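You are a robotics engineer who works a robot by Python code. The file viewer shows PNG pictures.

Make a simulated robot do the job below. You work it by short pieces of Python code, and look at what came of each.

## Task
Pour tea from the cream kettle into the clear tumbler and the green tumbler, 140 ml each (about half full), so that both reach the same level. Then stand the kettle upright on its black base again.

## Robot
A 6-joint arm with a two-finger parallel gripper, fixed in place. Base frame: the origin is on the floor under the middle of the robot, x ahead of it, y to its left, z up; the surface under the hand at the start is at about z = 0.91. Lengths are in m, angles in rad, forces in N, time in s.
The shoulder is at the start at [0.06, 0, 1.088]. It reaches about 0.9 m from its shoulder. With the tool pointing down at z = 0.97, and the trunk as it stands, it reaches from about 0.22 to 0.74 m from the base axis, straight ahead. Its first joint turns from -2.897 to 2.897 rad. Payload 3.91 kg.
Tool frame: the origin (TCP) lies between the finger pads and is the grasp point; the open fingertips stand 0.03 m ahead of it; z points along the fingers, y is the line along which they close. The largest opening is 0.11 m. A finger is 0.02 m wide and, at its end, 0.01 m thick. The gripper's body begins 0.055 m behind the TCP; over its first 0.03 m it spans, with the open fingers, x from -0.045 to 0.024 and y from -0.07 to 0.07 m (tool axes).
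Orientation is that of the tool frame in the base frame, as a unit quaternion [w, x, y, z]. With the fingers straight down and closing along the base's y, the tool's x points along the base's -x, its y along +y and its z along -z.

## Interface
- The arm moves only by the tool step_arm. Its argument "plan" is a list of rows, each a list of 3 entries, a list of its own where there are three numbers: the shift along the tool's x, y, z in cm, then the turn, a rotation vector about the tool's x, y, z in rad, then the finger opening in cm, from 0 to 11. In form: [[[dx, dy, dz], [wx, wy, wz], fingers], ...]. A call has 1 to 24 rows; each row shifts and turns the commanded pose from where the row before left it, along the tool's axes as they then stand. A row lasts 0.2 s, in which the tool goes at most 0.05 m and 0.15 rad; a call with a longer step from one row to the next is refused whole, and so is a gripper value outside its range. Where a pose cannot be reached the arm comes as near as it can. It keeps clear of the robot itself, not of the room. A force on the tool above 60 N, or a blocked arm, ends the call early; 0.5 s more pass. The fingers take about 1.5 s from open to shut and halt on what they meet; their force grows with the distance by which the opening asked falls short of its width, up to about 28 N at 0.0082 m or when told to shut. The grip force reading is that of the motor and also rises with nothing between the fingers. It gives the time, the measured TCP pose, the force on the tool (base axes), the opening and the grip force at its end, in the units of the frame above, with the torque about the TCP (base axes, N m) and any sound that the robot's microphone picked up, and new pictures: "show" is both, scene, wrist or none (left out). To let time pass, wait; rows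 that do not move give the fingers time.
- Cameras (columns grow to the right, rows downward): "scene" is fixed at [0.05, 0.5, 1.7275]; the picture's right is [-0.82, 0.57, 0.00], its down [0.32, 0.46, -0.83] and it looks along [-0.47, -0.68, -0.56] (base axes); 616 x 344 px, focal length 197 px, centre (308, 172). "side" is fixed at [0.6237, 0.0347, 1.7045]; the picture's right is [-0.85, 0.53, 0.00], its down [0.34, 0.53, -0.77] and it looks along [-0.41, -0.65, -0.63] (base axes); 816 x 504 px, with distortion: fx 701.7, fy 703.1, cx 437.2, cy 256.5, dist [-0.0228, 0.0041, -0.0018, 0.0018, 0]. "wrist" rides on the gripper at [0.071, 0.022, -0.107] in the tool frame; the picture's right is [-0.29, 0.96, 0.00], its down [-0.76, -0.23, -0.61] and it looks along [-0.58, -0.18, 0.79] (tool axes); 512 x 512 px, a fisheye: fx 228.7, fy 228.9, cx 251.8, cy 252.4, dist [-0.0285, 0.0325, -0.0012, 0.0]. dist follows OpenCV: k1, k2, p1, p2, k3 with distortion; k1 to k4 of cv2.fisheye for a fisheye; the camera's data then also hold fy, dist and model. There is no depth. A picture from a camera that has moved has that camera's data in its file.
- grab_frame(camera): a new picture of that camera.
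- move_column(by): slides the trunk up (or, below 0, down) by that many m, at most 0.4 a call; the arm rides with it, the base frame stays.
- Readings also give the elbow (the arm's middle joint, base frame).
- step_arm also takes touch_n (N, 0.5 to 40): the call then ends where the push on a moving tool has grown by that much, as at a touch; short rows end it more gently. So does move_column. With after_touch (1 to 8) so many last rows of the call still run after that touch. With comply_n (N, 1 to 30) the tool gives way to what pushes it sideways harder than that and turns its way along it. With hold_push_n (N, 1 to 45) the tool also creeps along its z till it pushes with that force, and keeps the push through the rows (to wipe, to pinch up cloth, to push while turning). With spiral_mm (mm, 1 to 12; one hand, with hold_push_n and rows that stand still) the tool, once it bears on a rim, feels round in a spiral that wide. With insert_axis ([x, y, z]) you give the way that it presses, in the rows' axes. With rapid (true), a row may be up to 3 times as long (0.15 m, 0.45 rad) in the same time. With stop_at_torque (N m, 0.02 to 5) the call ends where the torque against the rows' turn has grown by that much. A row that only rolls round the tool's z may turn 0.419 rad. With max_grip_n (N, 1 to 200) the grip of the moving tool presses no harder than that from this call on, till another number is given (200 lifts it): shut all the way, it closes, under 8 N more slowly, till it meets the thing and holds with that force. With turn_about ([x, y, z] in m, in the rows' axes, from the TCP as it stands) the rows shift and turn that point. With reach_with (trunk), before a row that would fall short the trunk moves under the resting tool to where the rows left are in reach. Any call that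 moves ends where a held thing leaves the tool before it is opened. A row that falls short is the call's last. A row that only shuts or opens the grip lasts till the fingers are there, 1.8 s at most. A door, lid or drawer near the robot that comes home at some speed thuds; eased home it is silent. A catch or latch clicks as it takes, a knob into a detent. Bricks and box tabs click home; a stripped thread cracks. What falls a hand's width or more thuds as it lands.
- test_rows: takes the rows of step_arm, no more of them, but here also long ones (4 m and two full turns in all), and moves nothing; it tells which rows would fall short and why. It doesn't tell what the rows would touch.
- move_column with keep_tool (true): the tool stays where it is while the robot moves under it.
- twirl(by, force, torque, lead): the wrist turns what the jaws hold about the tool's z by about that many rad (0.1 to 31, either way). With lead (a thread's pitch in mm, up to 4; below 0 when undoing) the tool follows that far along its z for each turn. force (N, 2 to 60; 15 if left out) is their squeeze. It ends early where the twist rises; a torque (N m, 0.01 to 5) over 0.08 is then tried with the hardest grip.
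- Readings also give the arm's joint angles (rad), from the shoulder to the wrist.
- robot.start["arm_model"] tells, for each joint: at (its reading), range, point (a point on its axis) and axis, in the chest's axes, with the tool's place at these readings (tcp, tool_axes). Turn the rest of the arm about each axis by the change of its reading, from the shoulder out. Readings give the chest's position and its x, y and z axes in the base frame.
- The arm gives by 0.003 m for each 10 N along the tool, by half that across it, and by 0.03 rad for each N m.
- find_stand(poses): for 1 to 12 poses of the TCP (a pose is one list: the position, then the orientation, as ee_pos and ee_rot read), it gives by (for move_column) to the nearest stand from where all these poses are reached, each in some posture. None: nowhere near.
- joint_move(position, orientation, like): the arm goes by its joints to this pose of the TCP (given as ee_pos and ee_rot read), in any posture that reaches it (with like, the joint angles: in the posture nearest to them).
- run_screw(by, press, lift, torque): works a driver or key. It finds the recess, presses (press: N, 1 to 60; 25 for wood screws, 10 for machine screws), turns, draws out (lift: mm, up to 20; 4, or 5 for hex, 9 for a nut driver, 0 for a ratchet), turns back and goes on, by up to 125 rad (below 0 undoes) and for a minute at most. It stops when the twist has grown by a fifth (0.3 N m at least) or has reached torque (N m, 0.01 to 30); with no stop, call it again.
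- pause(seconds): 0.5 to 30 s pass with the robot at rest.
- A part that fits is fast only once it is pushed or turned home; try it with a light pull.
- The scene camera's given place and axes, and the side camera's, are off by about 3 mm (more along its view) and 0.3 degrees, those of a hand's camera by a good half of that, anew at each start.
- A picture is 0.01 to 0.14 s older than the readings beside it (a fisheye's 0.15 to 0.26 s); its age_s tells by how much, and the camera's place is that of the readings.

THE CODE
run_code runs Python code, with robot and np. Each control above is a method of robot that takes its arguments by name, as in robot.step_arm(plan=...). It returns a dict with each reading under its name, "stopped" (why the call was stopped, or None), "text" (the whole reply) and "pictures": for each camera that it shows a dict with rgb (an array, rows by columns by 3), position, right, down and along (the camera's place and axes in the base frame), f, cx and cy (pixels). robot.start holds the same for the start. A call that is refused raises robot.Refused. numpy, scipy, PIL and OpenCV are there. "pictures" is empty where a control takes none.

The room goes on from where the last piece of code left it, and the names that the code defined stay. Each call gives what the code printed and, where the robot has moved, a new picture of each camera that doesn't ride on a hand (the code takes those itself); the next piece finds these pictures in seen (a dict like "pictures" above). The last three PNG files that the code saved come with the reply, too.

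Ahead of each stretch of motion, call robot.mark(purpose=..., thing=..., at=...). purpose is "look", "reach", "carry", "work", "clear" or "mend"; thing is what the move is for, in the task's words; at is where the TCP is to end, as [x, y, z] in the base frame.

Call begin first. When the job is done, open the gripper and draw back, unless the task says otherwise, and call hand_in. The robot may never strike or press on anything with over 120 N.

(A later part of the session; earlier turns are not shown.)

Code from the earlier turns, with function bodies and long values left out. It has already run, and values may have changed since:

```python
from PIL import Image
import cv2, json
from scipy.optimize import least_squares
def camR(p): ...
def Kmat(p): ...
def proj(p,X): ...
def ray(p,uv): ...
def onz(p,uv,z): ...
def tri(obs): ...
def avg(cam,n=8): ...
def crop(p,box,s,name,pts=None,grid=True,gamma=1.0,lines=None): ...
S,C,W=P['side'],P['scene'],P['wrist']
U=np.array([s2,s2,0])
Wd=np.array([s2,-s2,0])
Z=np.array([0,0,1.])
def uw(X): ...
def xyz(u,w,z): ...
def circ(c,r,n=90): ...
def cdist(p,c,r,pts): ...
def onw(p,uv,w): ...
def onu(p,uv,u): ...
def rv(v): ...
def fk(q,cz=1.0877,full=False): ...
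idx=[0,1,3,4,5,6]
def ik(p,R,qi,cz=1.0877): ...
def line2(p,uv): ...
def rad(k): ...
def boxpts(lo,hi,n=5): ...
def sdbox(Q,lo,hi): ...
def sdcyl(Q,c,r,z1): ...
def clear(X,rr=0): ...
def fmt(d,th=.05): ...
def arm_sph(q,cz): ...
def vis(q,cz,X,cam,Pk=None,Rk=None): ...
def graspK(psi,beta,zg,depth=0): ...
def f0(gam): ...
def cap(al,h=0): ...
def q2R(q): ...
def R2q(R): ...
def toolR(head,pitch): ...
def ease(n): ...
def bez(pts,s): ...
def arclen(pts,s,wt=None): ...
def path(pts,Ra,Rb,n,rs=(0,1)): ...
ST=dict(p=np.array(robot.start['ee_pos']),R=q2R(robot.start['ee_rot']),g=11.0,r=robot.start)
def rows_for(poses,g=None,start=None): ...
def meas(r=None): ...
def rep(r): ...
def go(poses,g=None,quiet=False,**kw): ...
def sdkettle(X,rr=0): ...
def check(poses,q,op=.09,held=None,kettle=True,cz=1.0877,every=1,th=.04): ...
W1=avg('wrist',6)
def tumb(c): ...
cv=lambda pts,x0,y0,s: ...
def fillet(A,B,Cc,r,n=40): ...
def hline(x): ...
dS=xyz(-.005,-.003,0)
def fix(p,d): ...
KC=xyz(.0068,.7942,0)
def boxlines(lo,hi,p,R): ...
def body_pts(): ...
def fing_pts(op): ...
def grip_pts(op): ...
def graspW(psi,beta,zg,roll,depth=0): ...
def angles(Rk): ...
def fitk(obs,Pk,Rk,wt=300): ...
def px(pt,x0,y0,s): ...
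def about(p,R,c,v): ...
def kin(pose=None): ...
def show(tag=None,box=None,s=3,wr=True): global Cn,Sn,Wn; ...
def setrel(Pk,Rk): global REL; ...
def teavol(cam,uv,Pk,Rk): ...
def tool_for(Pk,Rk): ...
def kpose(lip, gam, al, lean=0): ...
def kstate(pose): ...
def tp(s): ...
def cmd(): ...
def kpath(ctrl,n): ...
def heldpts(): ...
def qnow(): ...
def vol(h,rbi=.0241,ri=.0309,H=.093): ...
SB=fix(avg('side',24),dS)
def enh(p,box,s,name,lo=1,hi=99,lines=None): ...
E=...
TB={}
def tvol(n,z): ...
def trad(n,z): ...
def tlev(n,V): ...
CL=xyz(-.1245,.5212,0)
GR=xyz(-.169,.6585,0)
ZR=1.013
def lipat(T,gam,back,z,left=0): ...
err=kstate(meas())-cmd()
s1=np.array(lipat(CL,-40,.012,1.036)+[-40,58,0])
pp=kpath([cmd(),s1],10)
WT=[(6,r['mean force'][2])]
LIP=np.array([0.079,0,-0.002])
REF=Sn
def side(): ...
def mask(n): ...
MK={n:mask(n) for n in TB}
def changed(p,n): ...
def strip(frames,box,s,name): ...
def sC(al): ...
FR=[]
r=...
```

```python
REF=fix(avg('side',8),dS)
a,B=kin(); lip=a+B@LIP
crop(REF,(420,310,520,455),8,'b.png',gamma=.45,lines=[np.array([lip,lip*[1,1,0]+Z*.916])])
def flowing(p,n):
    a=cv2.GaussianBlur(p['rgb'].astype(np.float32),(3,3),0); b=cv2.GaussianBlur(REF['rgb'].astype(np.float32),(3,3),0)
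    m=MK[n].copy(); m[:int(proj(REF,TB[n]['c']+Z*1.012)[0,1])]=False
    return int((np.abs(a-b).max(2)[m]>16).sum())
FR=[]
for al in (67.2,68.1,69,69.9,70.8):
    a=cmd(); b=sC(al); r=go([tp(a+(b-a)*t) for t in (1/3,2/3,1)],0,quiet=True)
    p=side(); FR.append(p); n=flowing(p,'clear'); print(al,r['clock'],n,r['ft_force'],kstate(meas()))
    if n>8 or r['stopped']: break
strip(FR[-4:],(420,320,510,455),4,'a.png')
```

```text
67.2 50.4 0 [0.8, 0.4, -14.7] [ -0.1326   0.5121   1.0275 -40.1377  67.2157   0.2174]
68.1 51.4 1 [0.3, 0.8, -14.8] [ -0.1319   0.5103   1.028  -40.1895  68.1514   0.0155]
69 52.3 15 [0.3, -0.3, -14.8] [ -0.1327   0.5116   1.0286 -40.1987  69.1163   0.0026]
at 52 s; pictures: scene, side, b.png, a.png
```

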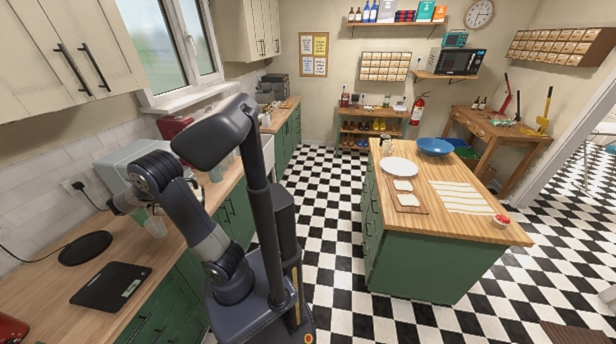

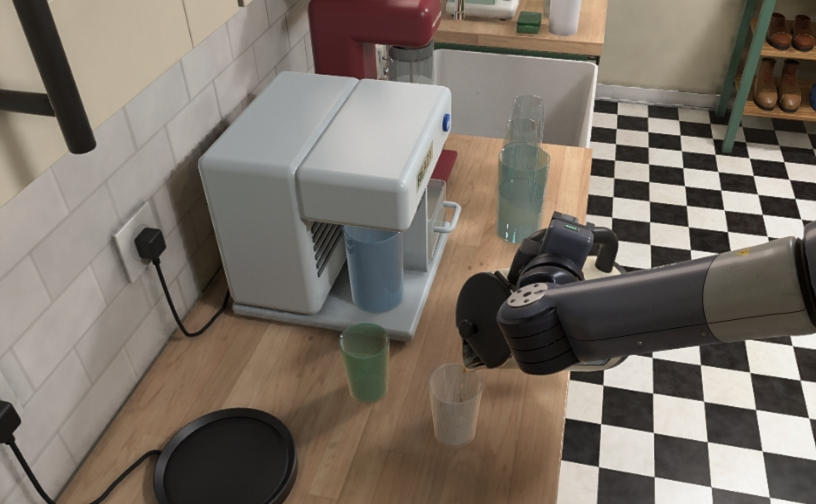

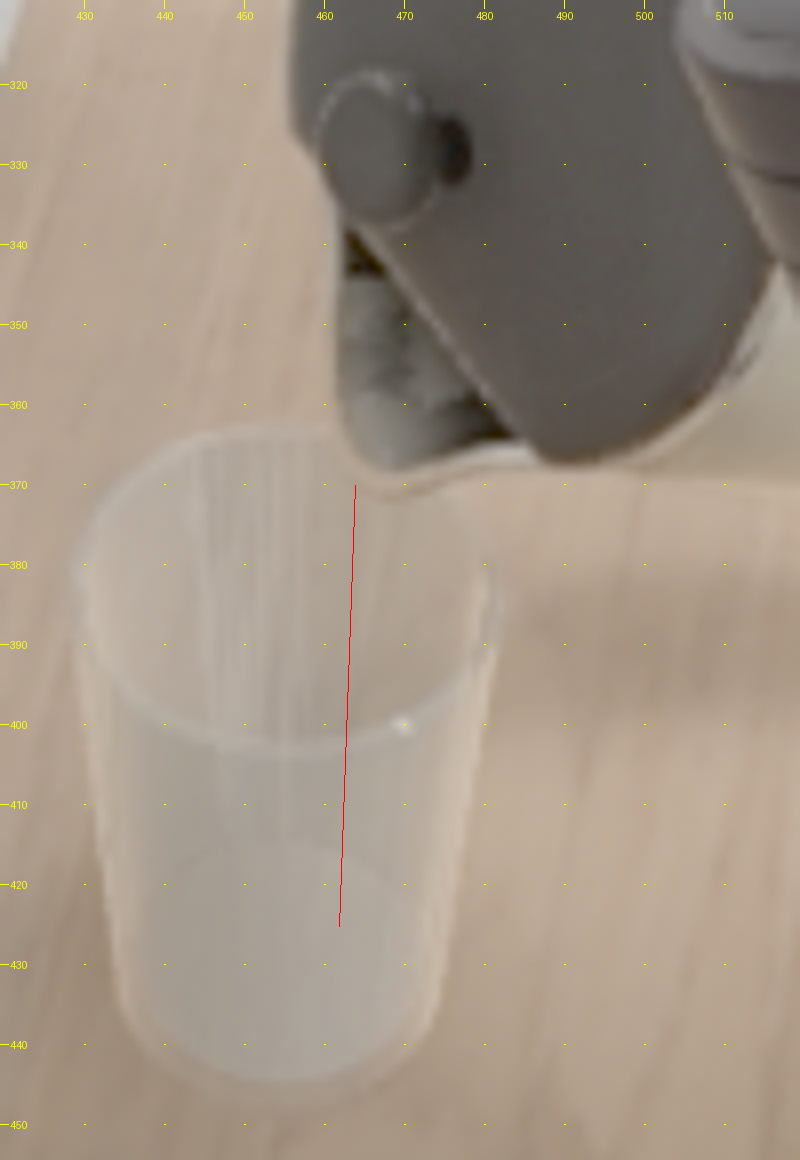

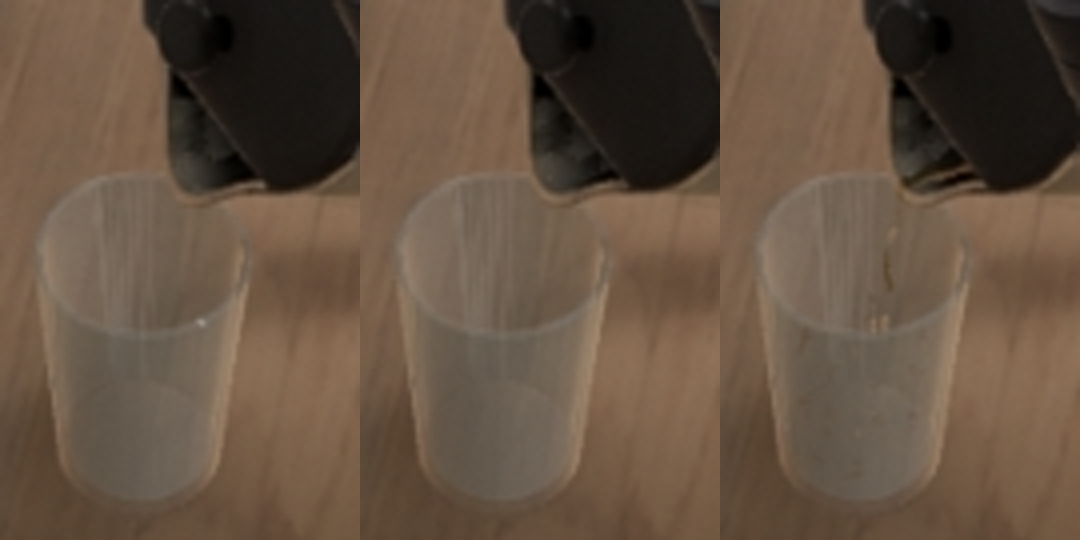

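```python
FR=[side()]
a=cmd(); b=sC(70.0); r=go([tp(a+(b-a)*t) for t in (1/3,2/3,1)],0); FR.append(side())
for i in range(2):
    r=robot.pause(seconds=1); ST['r']=r; FR.append(side()); print(r['clock'],r['mean force'])
strip(FR[-4:],(420,320,510,455),4,'a.png')
```

```text
t 56.2 uwz [-0.2063  0.4185  1.1951] err mm [ 0.1  0.2 -0.9] rot err deg [ 0.07 -0.03 -0.  ] F [0.3, -0.5, -14.1] None T uwz [-0.23  0.32  0.05] grip 0.023 28.0 stop None []
57.3 [0.08, 0.05, -14.57]
58.3 [-0.04, 0.02, -14.42]
at 58 s; pictures: scene, side, a.png
```

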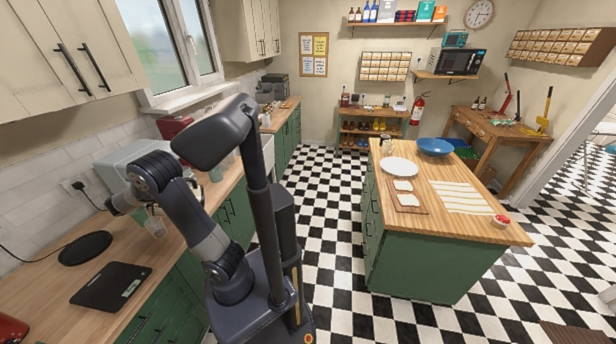

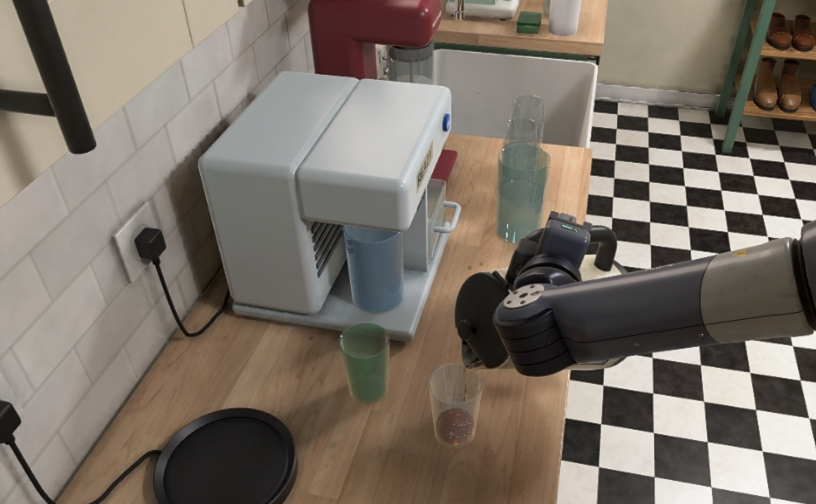

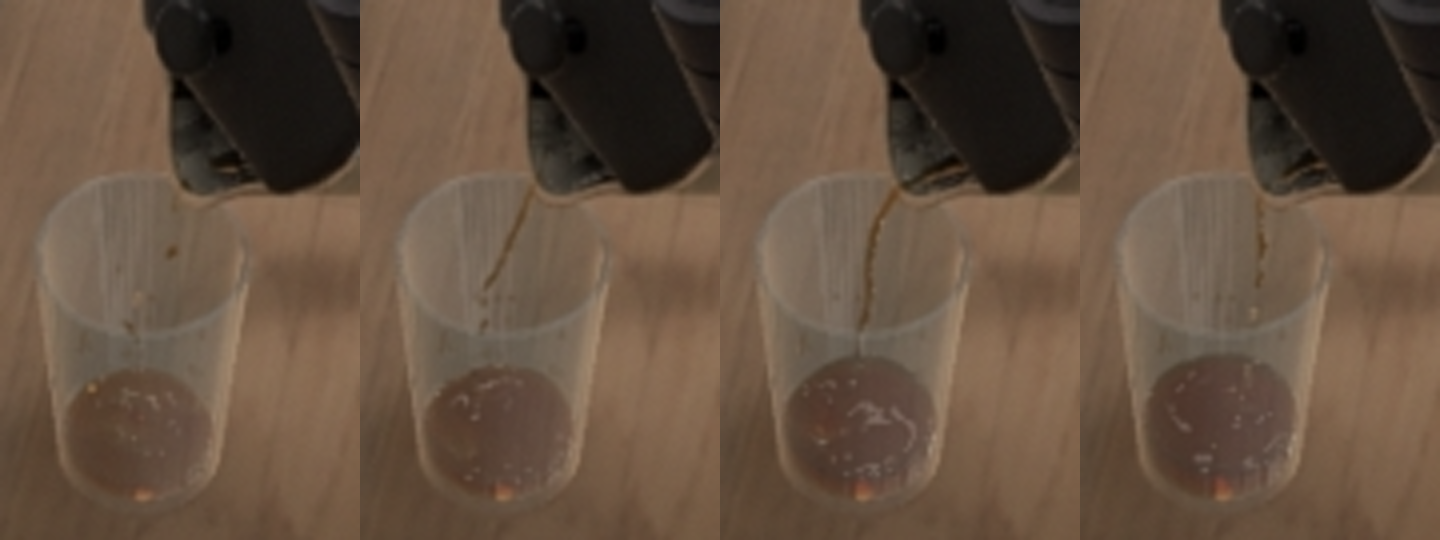

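```python
from scipy.ndimage import map_coordinates
import time
ARC={}
def mkarc(n):
    t=TB[n]; d=t['c']-REF['position']; a0=np.arctan2(d[1],d[0]); an=a0+np.radians(np.linspace(-50,50,41)); zs=np.arange(t['zb'],1.0,.00025)
    uv=np.array([proj(REF,t['c']+np.c_[trad(n,z)*np.cos(an),trad(n,z)*np.sin(an),np.full(41,z)]) for z in zs]); ARC[n]=(zs,uv)
for n in TB: mkarc(n)
def level(p,n,ref=None,full=False):
    zs,uv=ARC[n]; ref=ref or REF
    a=p['rgb'].astype(np.float32)+3; b=ref['rgb'].astype(np.float32)+3
    D=np.log(b[...,1]/a[...,1])
    f=lambda dv: map_coordinates(D,[uv[...,1]+dv,uv[...,0]],order=1)
    sc=np.sort((f(.8)+f(1.6))-(f(-.8)+f(-1.6)),axis=1)[:,6:-6].mean(1)/2
    i=sc.argmax()
    if full: return zs,sc
    return (zs[i],tvol(n,zs[i]),sc[i]) if sc[i]>.04 else (zs[0],0,sc[i])
FR.append(side())
for p in FR: print(np.round(level(p,'clear'),4))
z=level(FR[-1],'clear')[0]
crop(FR[-1],(420,340,500,455),8,'b.png',lines=[circ(TB['clear']['c']+Z*zz,trad('clear',zz)) for zz in (z,tlev('clear',140))])
```

```text
[0.9206 8.3544 0.1603]
[ 0.9224 11.8603  0.2063]
[ 0.9276 22.611   0.2048]
[ 0.9291 25.7475  0.2458]
[ 0.9346 37.4972  0.1873]
at 61 s; pictures: b.png
```

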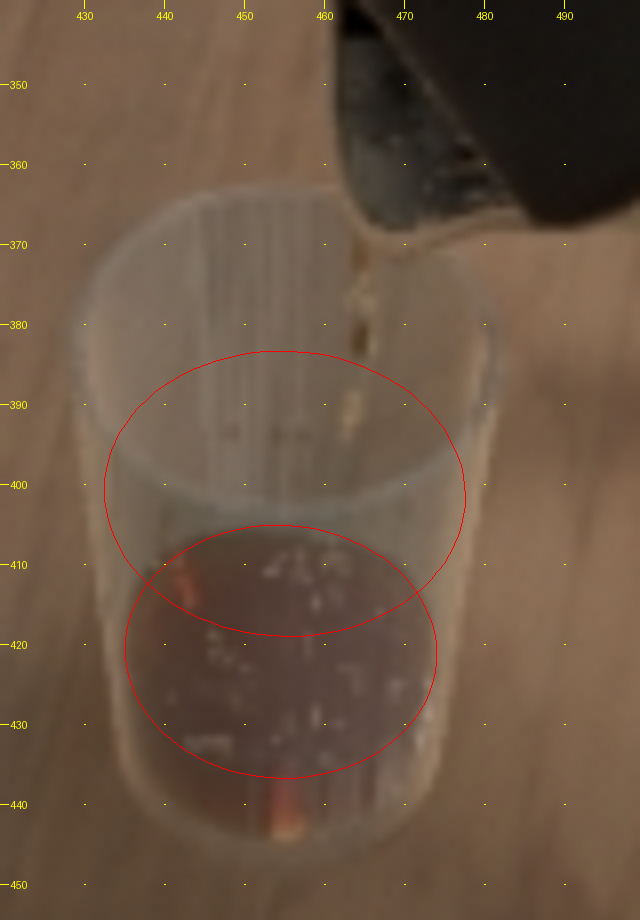

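```python
def tilt(sf,al,n=3):
    a=cmd(); b=sf(al); return go([tp(a+(b-a)*t) for t in np.arange(1,n+1)/n],0,quiet=True)
def pour(n,sf,al,almax,target,V0=0,tmax=30):
    log=[];FR=[];t0=ST['r']['clock']
    while True:
        p=side(); z,V,sc=level(p,n); t=ST['r']['clock']; log.append((t,al,V,sc)); FR.append(p)
        h=np.array([l for l in log if l[0]>t-2.2]); rate=max(0,np.polyfit(h[:,0],h[:,2],1)[0]) if len(h)>2 else 6
        print('%.1f al %.1f V %.1f sc %.2f rate %.1f'%(t,al,V,sc,rate),ST['r'].get('mean force'))
        if V+0.7*rate>=target or t-t0>tmax or ST['r']['stopped'] or (len(log)>3 and V<max(l[2] for l in log)-25): break
        want=14 if V<target-45 else (6 if V<target-15 else 2.5)
        if rate<want and al<almax: al=min(almax,al+(.6 if V<target-45 else .3)); tilt(sf,al,2)
        else: ST['r']=robot.pause(seconds=.5)
    r=tilt(sf,al-5,4); rep(r)
    return al,log,FR
alC,logC,FR=pour('clear',sC,70.0,73.6,140)
r=robot.pause(seconds=1); r=robot.pause(seconds=6); ST['r']=r; rep(r); WT.append((6,r['mean force'][2]))
SA=fix(avg('side',10),dS); z,V,sc=level(SA,'clear'); print(z,V,sc,WT)
strip(FR[::max(1,len(FR)//4)][:4],(420,320,510,455),4,'a.png')
crop(SA,(410,340,510,465),8,'b.png',lines=[circ(TB['clear']['c']+Z*zz,trad('clear',zz)) for zz in (z,)])
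crop(SA,(410,340,510,465),8,'c.png',gamma=.7)
```

```text
58.3 al 70.0 V 41.9 sc 0.25 rate 6.0 [-0.04, 0.02, -14.42]
64.7 al 70.6 V 43.5 sc 0.23 rate 6.0 None
65.4 al 71.2 V 50.8 sc 0.19 rate 6.0 None
66.2 al 71.8 V 61.6 sc 0.31 rate 12.1 None
67.0 al 72.4 V 68.6 sc 0.34 rate 11.2 None
67.9 al 73.0 V 78.2 sc 0.43 rate 9.7 None
68.6 al 73.6 V 89.8 sc 0.55 rate 13.1 None
69.1 al 73.6 V 97.9 sc 0.65 rate 14.0 [-0.23, -0.23, -14.0]
69.7 al 73.6 V 109.4 sc 0.65 rate 17.3 [-0.08, 0.2, -13.79]
70.3 al 73.6 V 115.3 sc 0.69 rate 15.4 [0.0, -0.31, -13.54]
70.8 al 73.6 V 123.2 sc 0.72 rate 14.3 [-0.12, -0.41, -13.64]
71.4 al 73.6 V 128.5 sc 0.71 rate 11.6 [0.17, 0.11, -13.43]
72.0 al 73.6 V 131.9 sc 0.73 rate 9.6 [0.24, -0.13, -13.36]
72.5 al 73.6 V 136.7 sc 0.66 rate 7.7 [0.15, -0.01, -12.98]
t 73.9 uwz [-0.21    0.4144  1.1952] err mm [-1.  -0.8  2.2] rot err deg [ 0.28  0.03 -0.1 ] F [-0.2, -0.8, -13.5] None T uwz [-0.16  0.33 -0.04] grip 0.0228 28.4 stop None []
t 80.9 uwz [-0.2098  0.4147  1.1949] err mm [-0.8 -0.5  1.9] rot err deg [ 0.28  0.03 -0.1 ] F [-0.1, -0.1, -13.9] [0.07, 0.04, -13.41] T uwz [-0.18  0.26  0.03] grip 0.0228 28.0 stop None []
0.9771488173475233 142.17675403814684 0.57615834 [(6, -14.8), (6, -13.41)]
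at 81 s; pictures: scene, side, a.png, b.png, c.png
```

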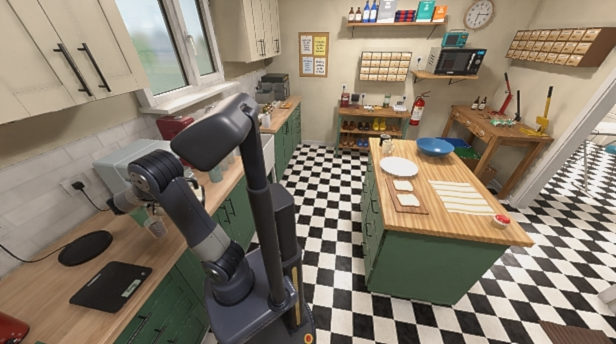

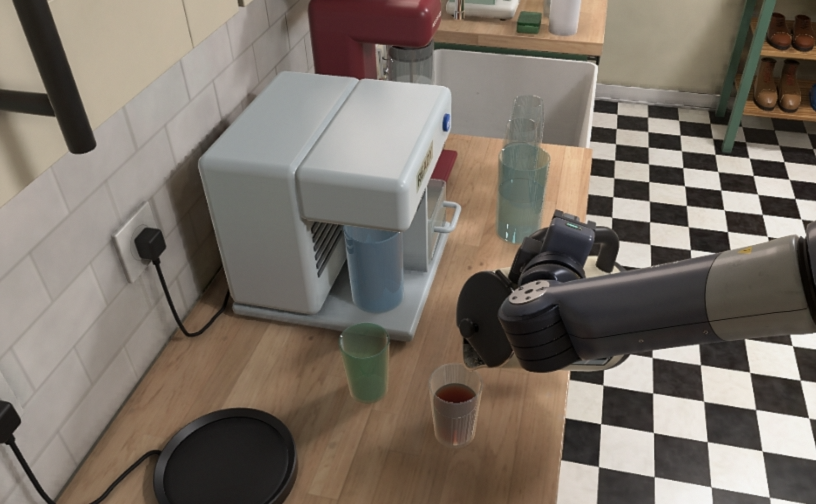

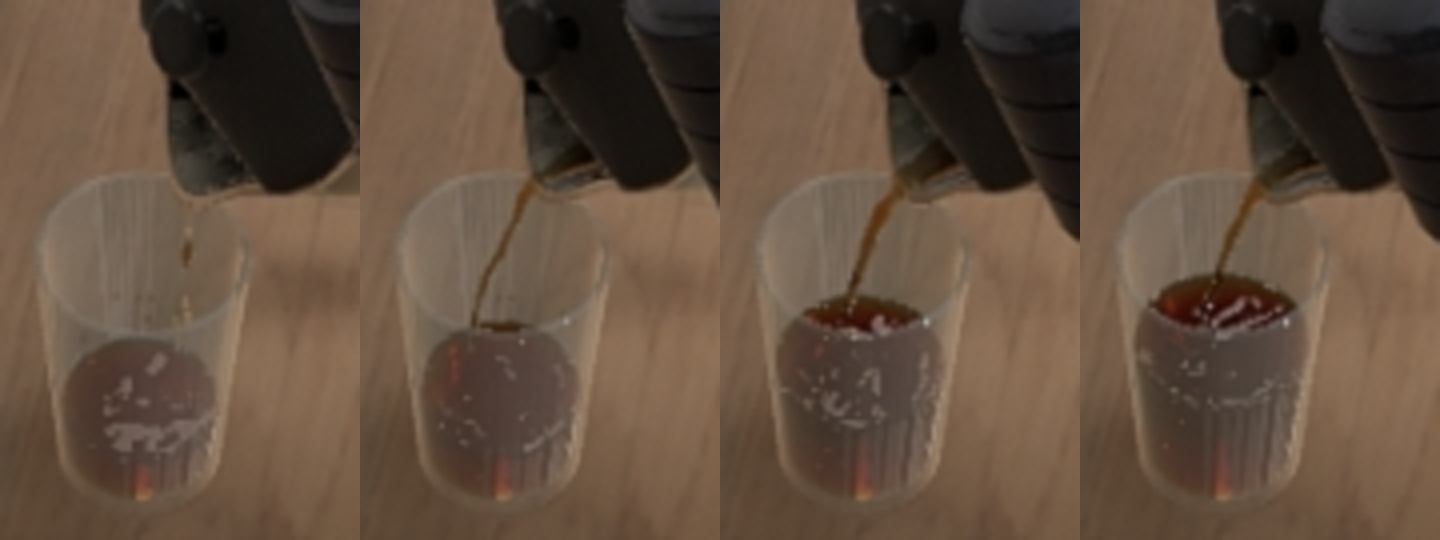

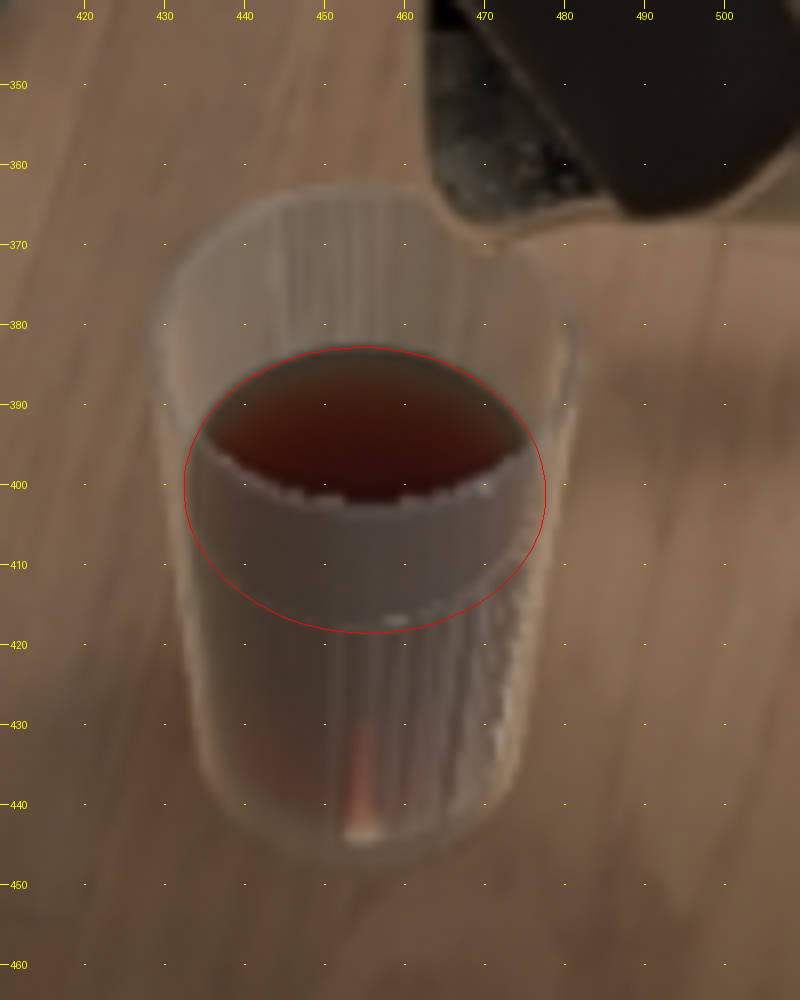

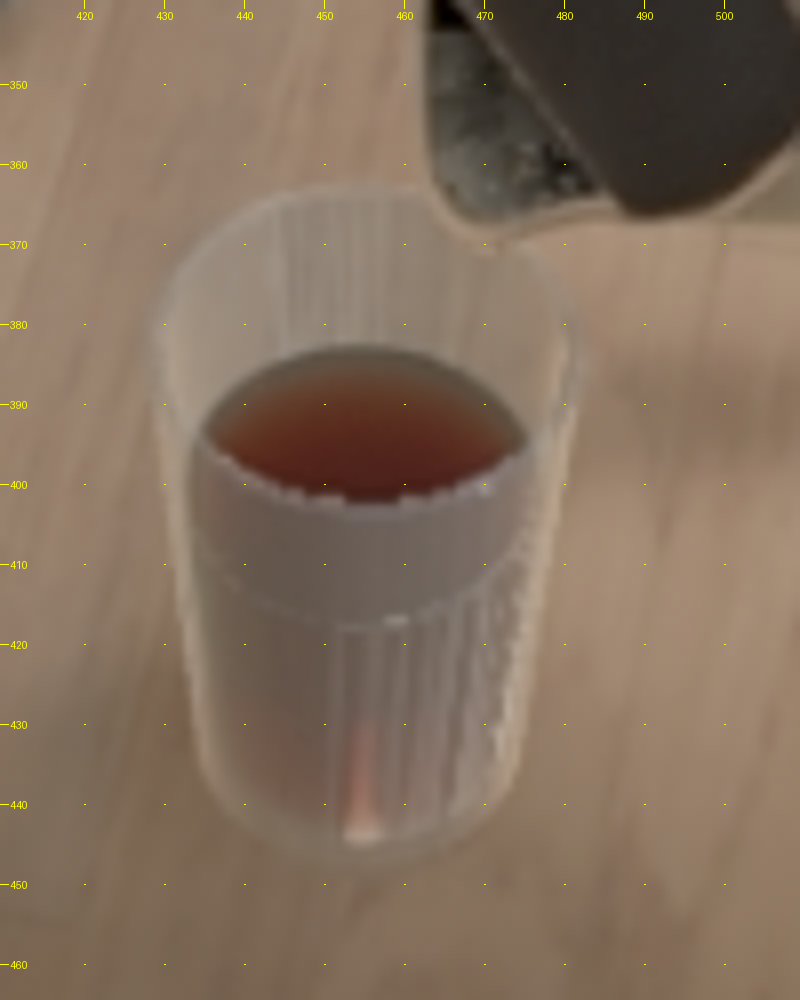

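```python
def clear(X,rr=0):
    Q=uw(X)
    o=dict(mach=np.minimum.reduce([sdbox(Q,[-.55,.621,1.12],[-.266,.93,1.212]),sdbox(Q,[-.55,.77,.9],[-.266,.93,1.212]),sdbox(Q,[-.55,.62,.9],[-.266,.93,.935]),sdbox(Q,[-.55,.65,.9],[-.295,.93,1.2]),sdbox(Q,[-.55,.585,.9],[-.41,.93,1.08])]),
      cl=sdcyl(Q,uw(CL),.0355,ZR),gr=sdcyl(Q,uw(GR),.0355,ZR),top=sdbox(Q,[-2,.375,0],[2,1,.912]),wall=np.minimum(.99-Q[:,1],sdbox(Q,[-.215,.95,1.08],[-.165,1,1.135])),
      base=sdcyl(Q,uw(KC),.09,.937),scale=sdbox(Q,[.045,.395,.9],[.22,.62,.935]),cab=sdbox(Q,[-.4,.64,1.51],[1,1,2]),glass=sdcyl(Q,[-.54,.48],.06,1.09))
    return {k:float((v-rr).min()) for k,v in o.items()}
HPt=heldpts(); t=TB['green']; d=t['c']-REF['position']; a0=np.arctan2(d[1],d[0])
VP=[t['c']+np.array([.0295*np.cos(a0+a),.0295*np.sin(a0+a),.98]) for a in (-.9,0,.9)]
for gam in (-18,-22,-26):
  for lean in (-5,0):
    for al in (71,78.5):
        s=np.array(lipat(GR,gam,.010,1.038,.003)+[gam,al,lean]); p,R=tp(s); qq,e=ik(p,R,qnow()); a,B=kin((p,R))
        print(gam,lean,al,qq[idx].round(2),round(e,4),fmt(clear(HPt@R.T+p)),'| grip',fmt(clear(grip_pts(.023)@R.T+p),.06),'vis',[round(vis(qq,1.0877,X,REF,a,B),3) for X in VP])
Lm=[np.linspace(l[0],l[1],20) for l in boxlines([-.55,.621,1.12],[-.266,.775,1.212],np.zeros(3),np.c_[U,Wd,Z])]
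crop(SA,(180,50,500,420),3,'a.png',lines=Lm); crop(W,(0,140,130,350),5,'b.png',lines=Lm); crop(W1,(0,100,260,460),3,'c.png',lines=Lm)
```

```text
-18 -5 71 [ 0.86  0.86  0.97 -1.34  1.86  0.54] 0.0 mach:27 cl:4 gr:24 | grip  vis [np.float64(0.003), np.float64(-0.005), np.float64(-0.004)]
-18 -5 78.5 [ 0.85  0.94  0.83 -1.43  1.93  0.37] 0.0 mach:26 cl:17 gr:24 | grip  vis [np.float64(-0.005), np.float64(-0.006), np.float64(0.001)]
-18 0 71 [ 0.89  0.86  0.91 -1.29  1.83  0.44] 0.0 mach:22 cl:7 gr:24 | grip  vis [np.float64(0.011), np.float64(0.011), np.float64(0.018)]
-18 0 78.5 [ 0.87  0.95  0.77 -1.39  1.9   0.27] 0.0 mach:20 cl:19 gr:24 | grip  vis [np.float64(0.012), np.float64(0.01), np.float64(0.02)]
-22 -5 71 [ 0.87  0.83  1.02 -1.35  1.78  0.55] 0.0 mach:22 cl:12 gr:24 | grip  vis [np.float64(0.001), np.float64(-0.01), np.float64(-0.004)]
-22 -5 78.5 [ 0.85  0.9   0.9  -1.44  1.85  0.39] 0.0 mach:21 cl:23 gr:24 | grip  vis [np.float64(-0.004), np.float64(-0.006), np.float64(-0.003)]
-22 0 71 [ 0.9   0.83  0.96 -1.31  1.75  0.45] 0.0 mach:17 cl:13 gr:24 | grip  vis [np.float64(0.013), np.float64(0.012), np.float64(0.018)]
-22 0 78.5 [ 0.88  0.91  0.84 -1.4   1.82  0.29] 0.0 mach:15 cl:25 gr:24 | grip  vis [np.float64(0.014), np.float64(0.011), np.float64(0.018)]
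-26 -5 71 [ 0.88  0.8   1.07 -1.38  1.7   0.55] 0.0 mach:17 cl:18 gr:24 | grip  vis [np.float64(-0.003), np.float64(-0.01), np.float64(0.0)]
-26 -5 78.5 [ 0.86  0.87  0.96 -1.45  1.77  0.41] 0.0 mach:15 cl:29 gr:24 | grip  vis [np.float64(-0.002), np.float64(-0.007), np.float64(-0.009)]
-26 0 71 [ 0.91  0.81  1.01 -1.32  1.68  0.45] 0.0 mach:12 cl:21 gr:24 | grip  vis [np.float64(0.015), np.float64(0.012), np.float64(0.021)]
-26 0 78.5 [ 0.88  0.88  0.9  -1.41  1.75  0.3 ] 0.0 mach:9 cl:32 gr:24 | grip  vis [np.float64(0.015), np.float64(0.012), np.float64(0.014)]
at 81 s; pictures: a.png, b.png, c.png
```

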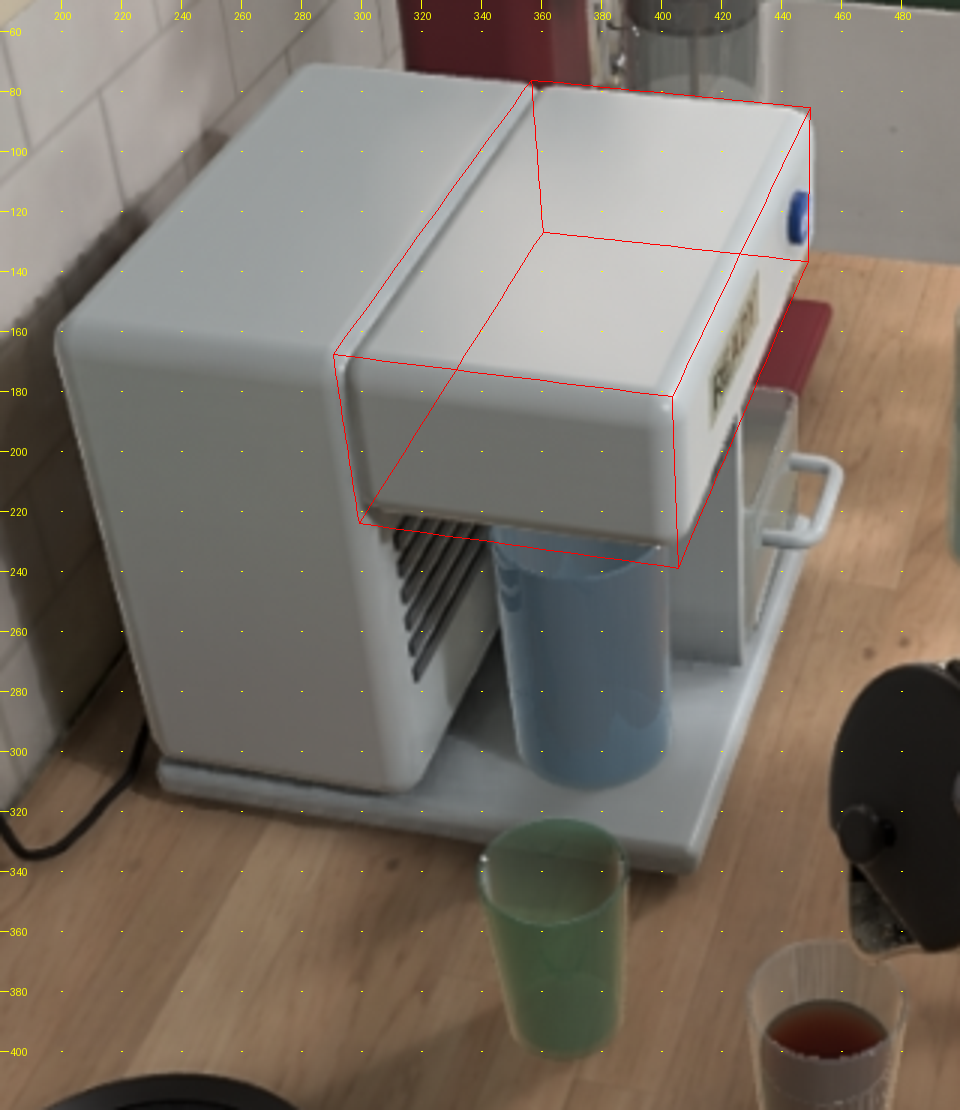

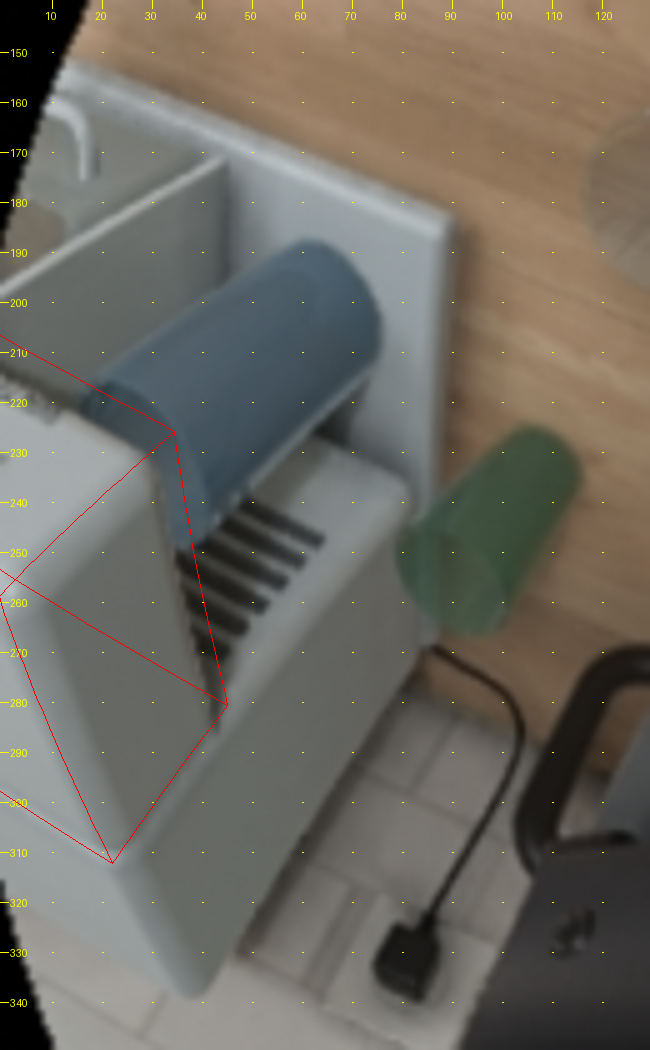

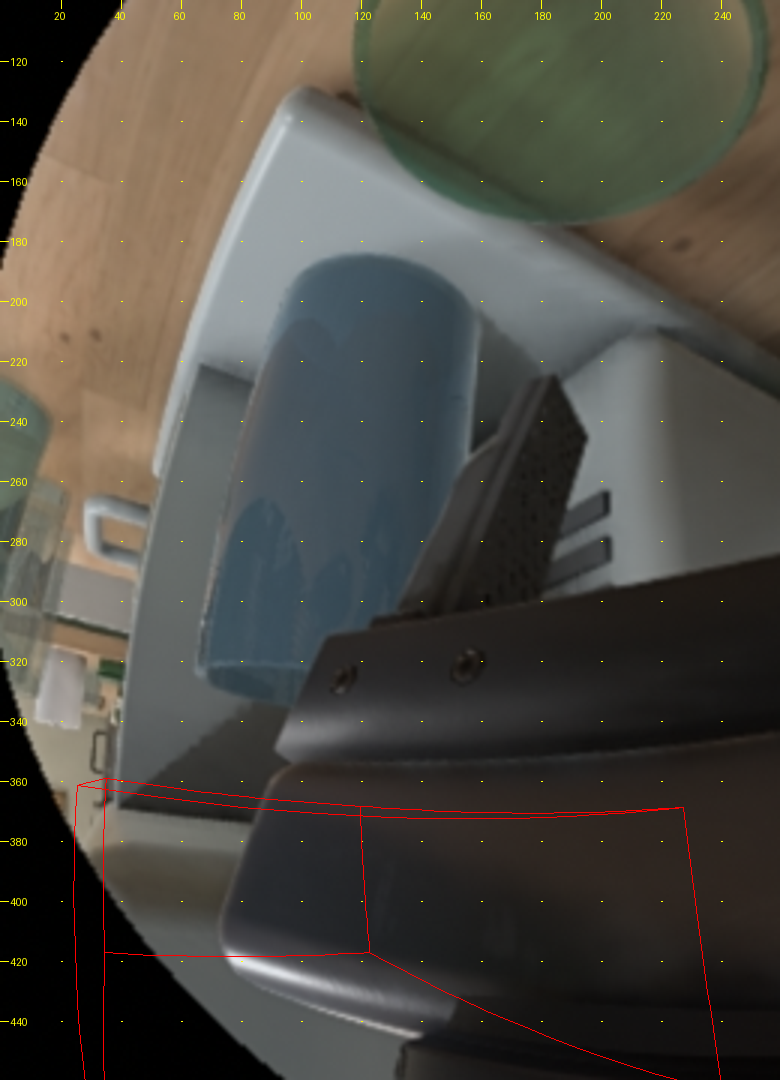

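```python
GAM=-25
def sG(al): return np.array(lipat(GR,GAM,.011,np.interp(al,[68,72,77],[1.045,1.037,1.031]),.003)+[GAM,al,0])
s0=cmd(); s1=sG(70)
ctrl=[s0,s0+[-.005,.015,.03,2,-2,0],(s0+s1)/2+[0,0,.035,0,-2.5,0],s1+[0,-.015,.022,-1,-2,0],s1]
pp=kpath(ctrl,16)
check(pp,qnow(),.023,HPt,kettle=False,th=.05)
mn=min(min(clear(HPt@R.T+p).values()) for p,R in pp); print(mn)
if mn>.011:
    robot.mark(purpose='carry',thing='cream kettle',at=[float(v) for v in pp[-1][0]])
    r=go(pp,0); print(kstate(meas()))
    show(s=4,box=(300,190,620,460))
```

```text
0 [-0.209  0.416  1.194] [ 0.92  0.38  1.71 -1.41  1.37  0.7 ] dq 0.01 e 0.0000  | held cl:17 top:45
1 [-0.21   0.417  1.198] [ 0.92  0.38  1.7  -1.4   1.37  0.68] dq 0.01 e 0.0000  | held cl:21 top:49
2 [-0.211  0.42   1.204] [ 0.93  0.38  1.67 -1.39  1.38  0.67] dq 0.02 e 0.0000  | held cl:28
3 [-0.213  0.425  1.21 ] [ 0.93  0.39  1.63 -1.37  1.39  0.64] dq 0.04 e 0.0000  | held cl:35
4 [-0.214  0.432  1.216] [ 0.93  0.41  1.59 -1.36  1.41  0.62] dq 0.05 e 0.0000  | held cl:38
5 [-0.216  0.443  1.221] [ 0.93  0.44  1.53 -1.34  1.44  0.6 ] dq 0.06 e 0.0000  | held cl:40
6 [-0.217  0.454  1.224] [ 0.93  0.48  1.46 -1.33  1.47  0.58] dq 0.07 e 0.0000  | held cl:40
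7 [-0.218  0.467  1.226] [ 0.93  0.52  1.39 -1.32  1.5   0.56] dq 0.07 e 0.0000  | held cl:39
8 [-0.219  0.48   1.227] [ 0.92  0.57  1.32 -1.31  1.54  0.54] dq 0.07 e 0.0000  | held mach:48 cl:38
9 [-0.22   0.493  1.226] [ 0.92  0.61  1.25 -1.31  1.57  0.52] dq 0.07 e 0.0000  | held mach:37 cl:36
10 [-0.221  0.505  1.224] [ 0.92  0.66  1.18 -1.3   1.61  0.5 ] dq 0.07 e 0.0000  | held mach:28 cl:34 gr:48
11 [-0.221  0.516  1.221] [ 0.92  0.71  1.12 -1.3   1.64  0.48] dq 0.06 e 0.0000  | held mach:21 cl:30 gr:44
12 [-0.22   0.526  1.217] [ 0.92  0.75  1.07 -1.3   1.66  0.47] dq 0.05 e 0.0000  | held mach:16 cl:27 gr:38
13 [-0.219  0.532  1.212] [ 0.91  0.78  1.04 -1.31  1.67  0.46] dq 0.03 e 0.0000  | held mach:14 cl:23 gr:33
14 [-0.219  0.536  1.209] [ 0.91  0.79  1.02 -1.31  1.68  0.46] dq 0.02 e 0.0000  | held mach:13 cl:21 gr:29
15 [-0.218  0.538  1.208] [ 0.91  0.8   1.01 -1.31  1.69  0.46] dq 0.01 e 0.0000  | held mach:13 cl:20 gr:27
0.012716393190401918
t 85.0 uwz [-0.2189  0.5357  1.2088] err mm [-0.6 -1.8  0.8] rot err deg [ 0.16 -0.15  0.3 ] F [0.0, 0.3, -13.5] None T uwz [-0.29  0.25  0.  ] grip 0.0228 28.3 stop None []
[ -0.1714   0.6447   1.0414 -25.2974  70.2102  -0.0658]
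{'gam': np.float64(-25.3), 'tilt': np.float64(70.2), 'lean': np.float64(-0.1)} lip [-0.1714  0.6447  1.0414]
box (300, 190, 620, 460) 4
cbox (108, 163, 207, 237) 8
at 85 s; pictures: scene, side, b.png, c.png, a.png
```

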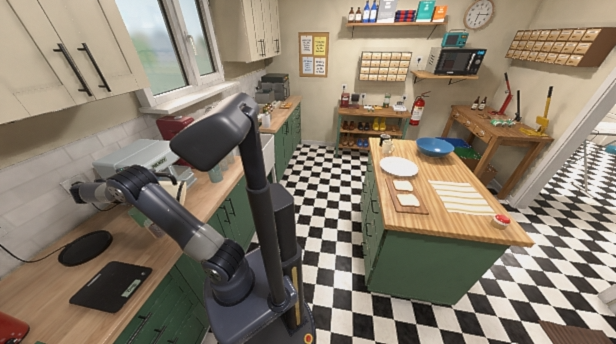

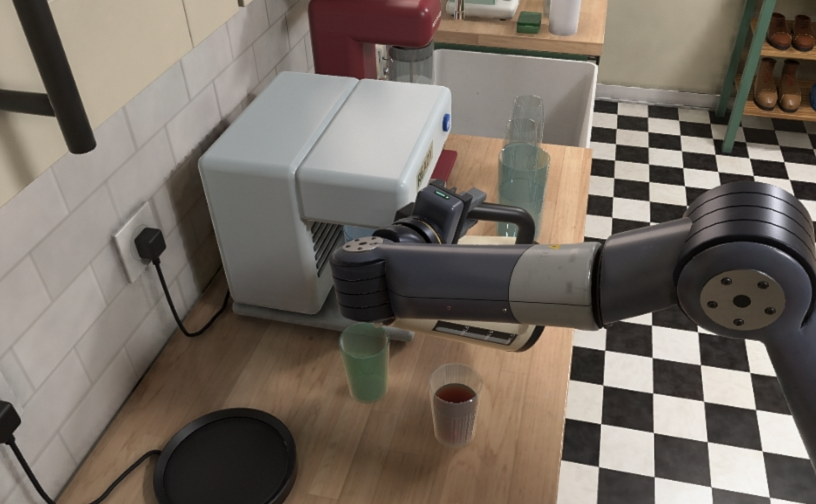

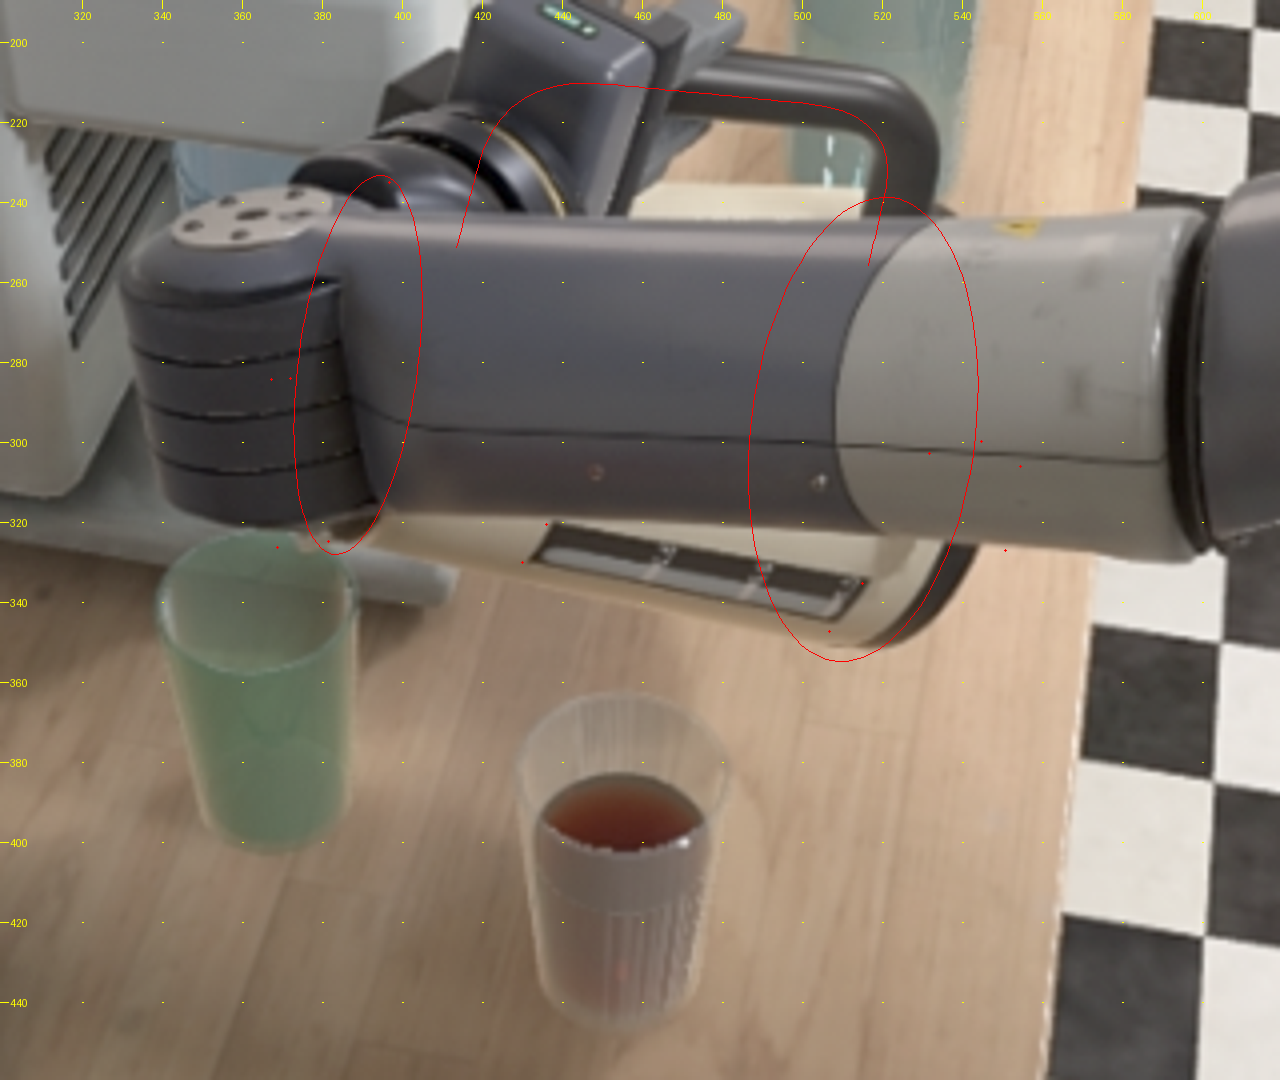

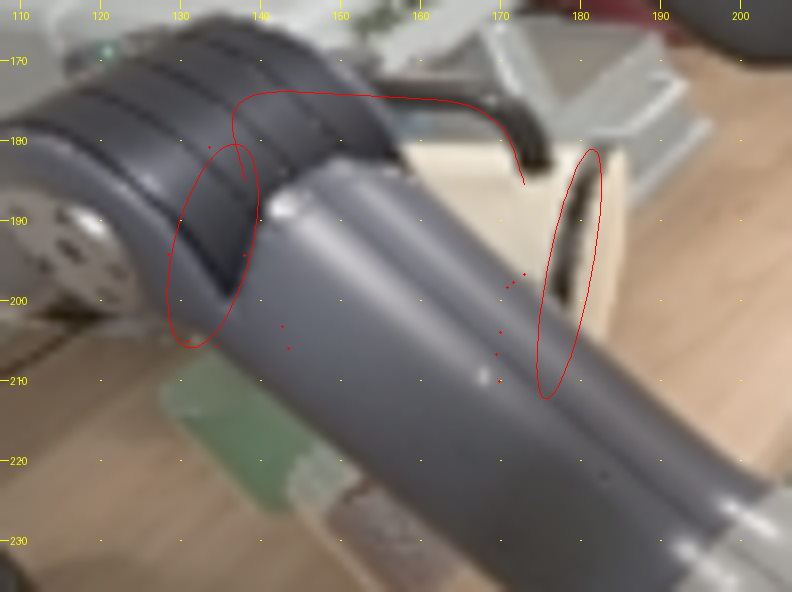

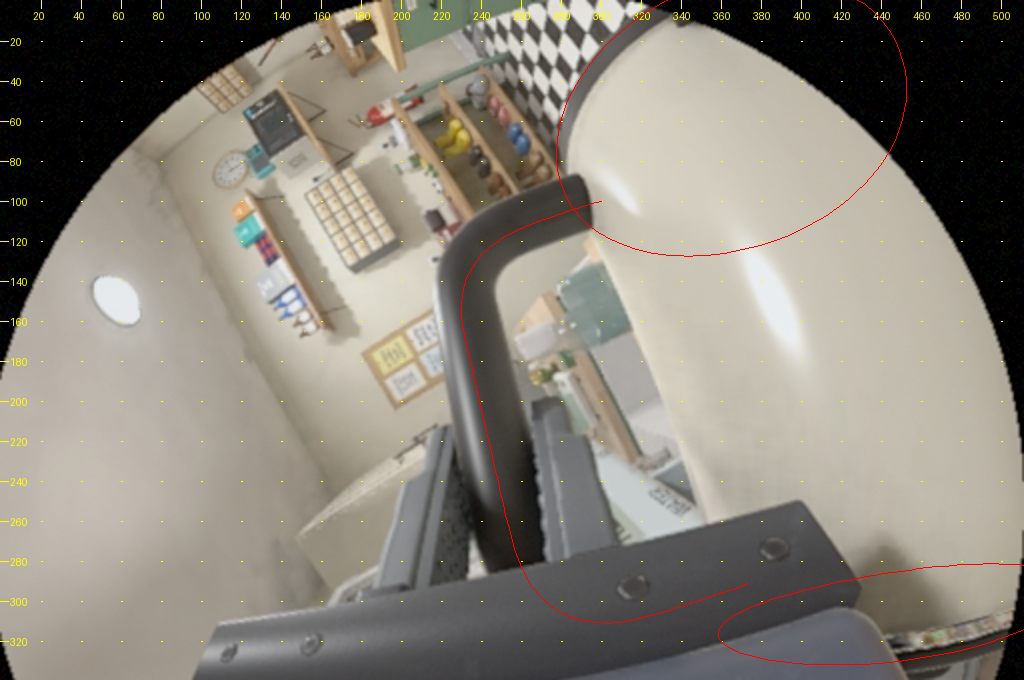

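```python
REFC=REF; REF=fix(avg('side',10),dS)
def sG(al): return np.array(lipat(GR,GAM,.008,np.interp(al,[68,72,77],[1.045,1.037,1.031]),.003)+[GAM,al,0])
robot.mark(purpose='work',thing='green tumbler',at=[float(v) for v in tp(sG(78))[0]])
def pour(n,sf,al,almax,target,tmax=35):
    log=[];FR=[];t0=ST['r']['clock']
    while True:
        p=side(); z,V,sc=level(p,n); t=ST['r']['clock']; log.append((t,al,V,sc)); FR.append(p)
        h=np.array([l for l in log if l[0]>t-2.2]); rate=max(0,np.polyfit(h[:,0],h[:,2],1)[0]) if len(h)>2 else 6
        print('%.1f al %.1f V %.1f sc %.2f rate %.1f'%(t,al,V,sc,rate),ST['r'].get('mean force'))
        if V+0.7*rate>=target or t-t0>tmax or ST['r']['stopped'] or (al>75 and V<max(l[2] for l in log[-4:])-25) or V<(al-72.8)*29-80: break
        want=13 if V<target-45 else (6 if V<target-15 else 2.5)
        if rate<want and al<almax: al=min(almax,al+(.6 if V<target-45 else .3)); tilt(sf,al,2)
        else: ST['r']=robot.pause(seconds=.5)
    r=tilt(sf,al-5,4); rep(r)
    return al,log,FR
tilt(sG,73.0,6)
alG,logG,FR=pour('green',sG,73.0,78.8,140.5)
r=robot.pause(seconds=1); r=robot.pause(seconds=5); ST['r']=r; rep(r); WT.append((5,r['mean force'][2]))
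SA=fix(avg('side',10),dS); z,V,sc=level(SA,'green'); print(z,V,sc,WT,level(SA,'clear',REFC))
strip(FR[2::max(1,len(FR)//4)][:4],(325,295,415,420),4,'a.png')
crop(SA,(320,300,500,460),7,'b.png',gamma=.7,lines=[circ(TB[n]['c']+Z*.9771,trad(n,.9771)) for n in TB])
crop(SA,(320,300,500,460),7,'c.png',gamma=.7)
```

```text
87.6 al 73.0 V 0.0 sc 0.01 rate 6.0 None
88.4 al 73.6 V 0.0 sc 0.02 rate 6.0 None
89.3 al 74.2 V 6.8 sc 0.12 rate 4.1 None
90.1 al 74.8 V 16.8 sc 0.12 rate 9.8 None
90.8 al 75.4 V 21.4 sc 0.14 rate 9.8 None
91.5 al 76.0 V 35.0 sc 0.16 rate 13.0 None
92.1 al 76.6 V 43.6 sc 0.14 rate 14.0 None
92.7 al 76.6 V 53.5 sc 0.15 rate 16.7 [0.15, -0.17, -12.99]
93.3 al 76.6 V 62.5 sc 0.16 rate 15.4 [0.12, -0.15, -12.71]
93.8 al 76.6 V 65.9 sc 0.17 rate 13.4 [-0.44, 0.16, -13.13]
94.4 al 76.6 V 72.8 sc 0.16 rate 11.0 [-0.2, -0.05, -13.0]
95.1 al 77.2 V 81.7 sc 0.19 rate 10.8 None
95.9 al 77.8 V 90.1 sc 0.30 rate 11.6 None
96.8 al 78.4 V 102.3 sc 0.45 rate 12.2 None
97.3 al 78.4 V 110.4 sc 0.44 rate 14.5 [-0.03, 0.29, -12.8]
97.9 al 78.4 V 114.9 sc 0.52 rate 12.8 [-0.04, 0.2, -12.12]
98.5 al 78.4 V 120.6 sc 0.53 rate 10.4 [-0.01, 0.07, -12.4]
99.0 al 78.4 V 125.2 sc 0.53 rate 8.8 [0.13, 0.19, -12.32]
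99.6 al 78.4 V 131.0 sc 0.57 rate 9.5 [-0.06, -0.05, -11.48]
100.2 al 78.4 V 133.7 sc 0.56 rate 7.9 [0.33, -0.1, -12.25]
100.7 al 78.4 V 136.3 sc 0.57 rate 6.4 [-0.16, 0.36, -12.15]
t 102.0 uwz [-0.2126  0.5489  1.2105] err mm [ 0.1 -0.5  1.4] rot err deg [ 0.64 -0.02  0.08] F [0.1, -0.4, -12.1] None T uwz [-0.37  0.23  0.04] grip 0.0228 27.6 stop None []
t 108.0 uwz [-0.2126  0.5486  1.2102] err mm [ 0.2 -0.9  1.1] rot err deg [ 0.36 -0.12  0.12] F [-0.1, 0.5, -12.5] [-0.15, -0.06, -11.76] T uwz [-0.36  0.26  0.03] grip 0.0228 28.1 stop None []
0.9768274852802642 140.31965209664736 0.37167355 [(6, -14.8), (6, -13.41), (5, -11.76)] (np.float64(0.9771488173475233), np.float64(142.17675403814684), np.float32(0.71342546))
at 108 s; pictures: scene, side, a.png, b.png, c.png
```

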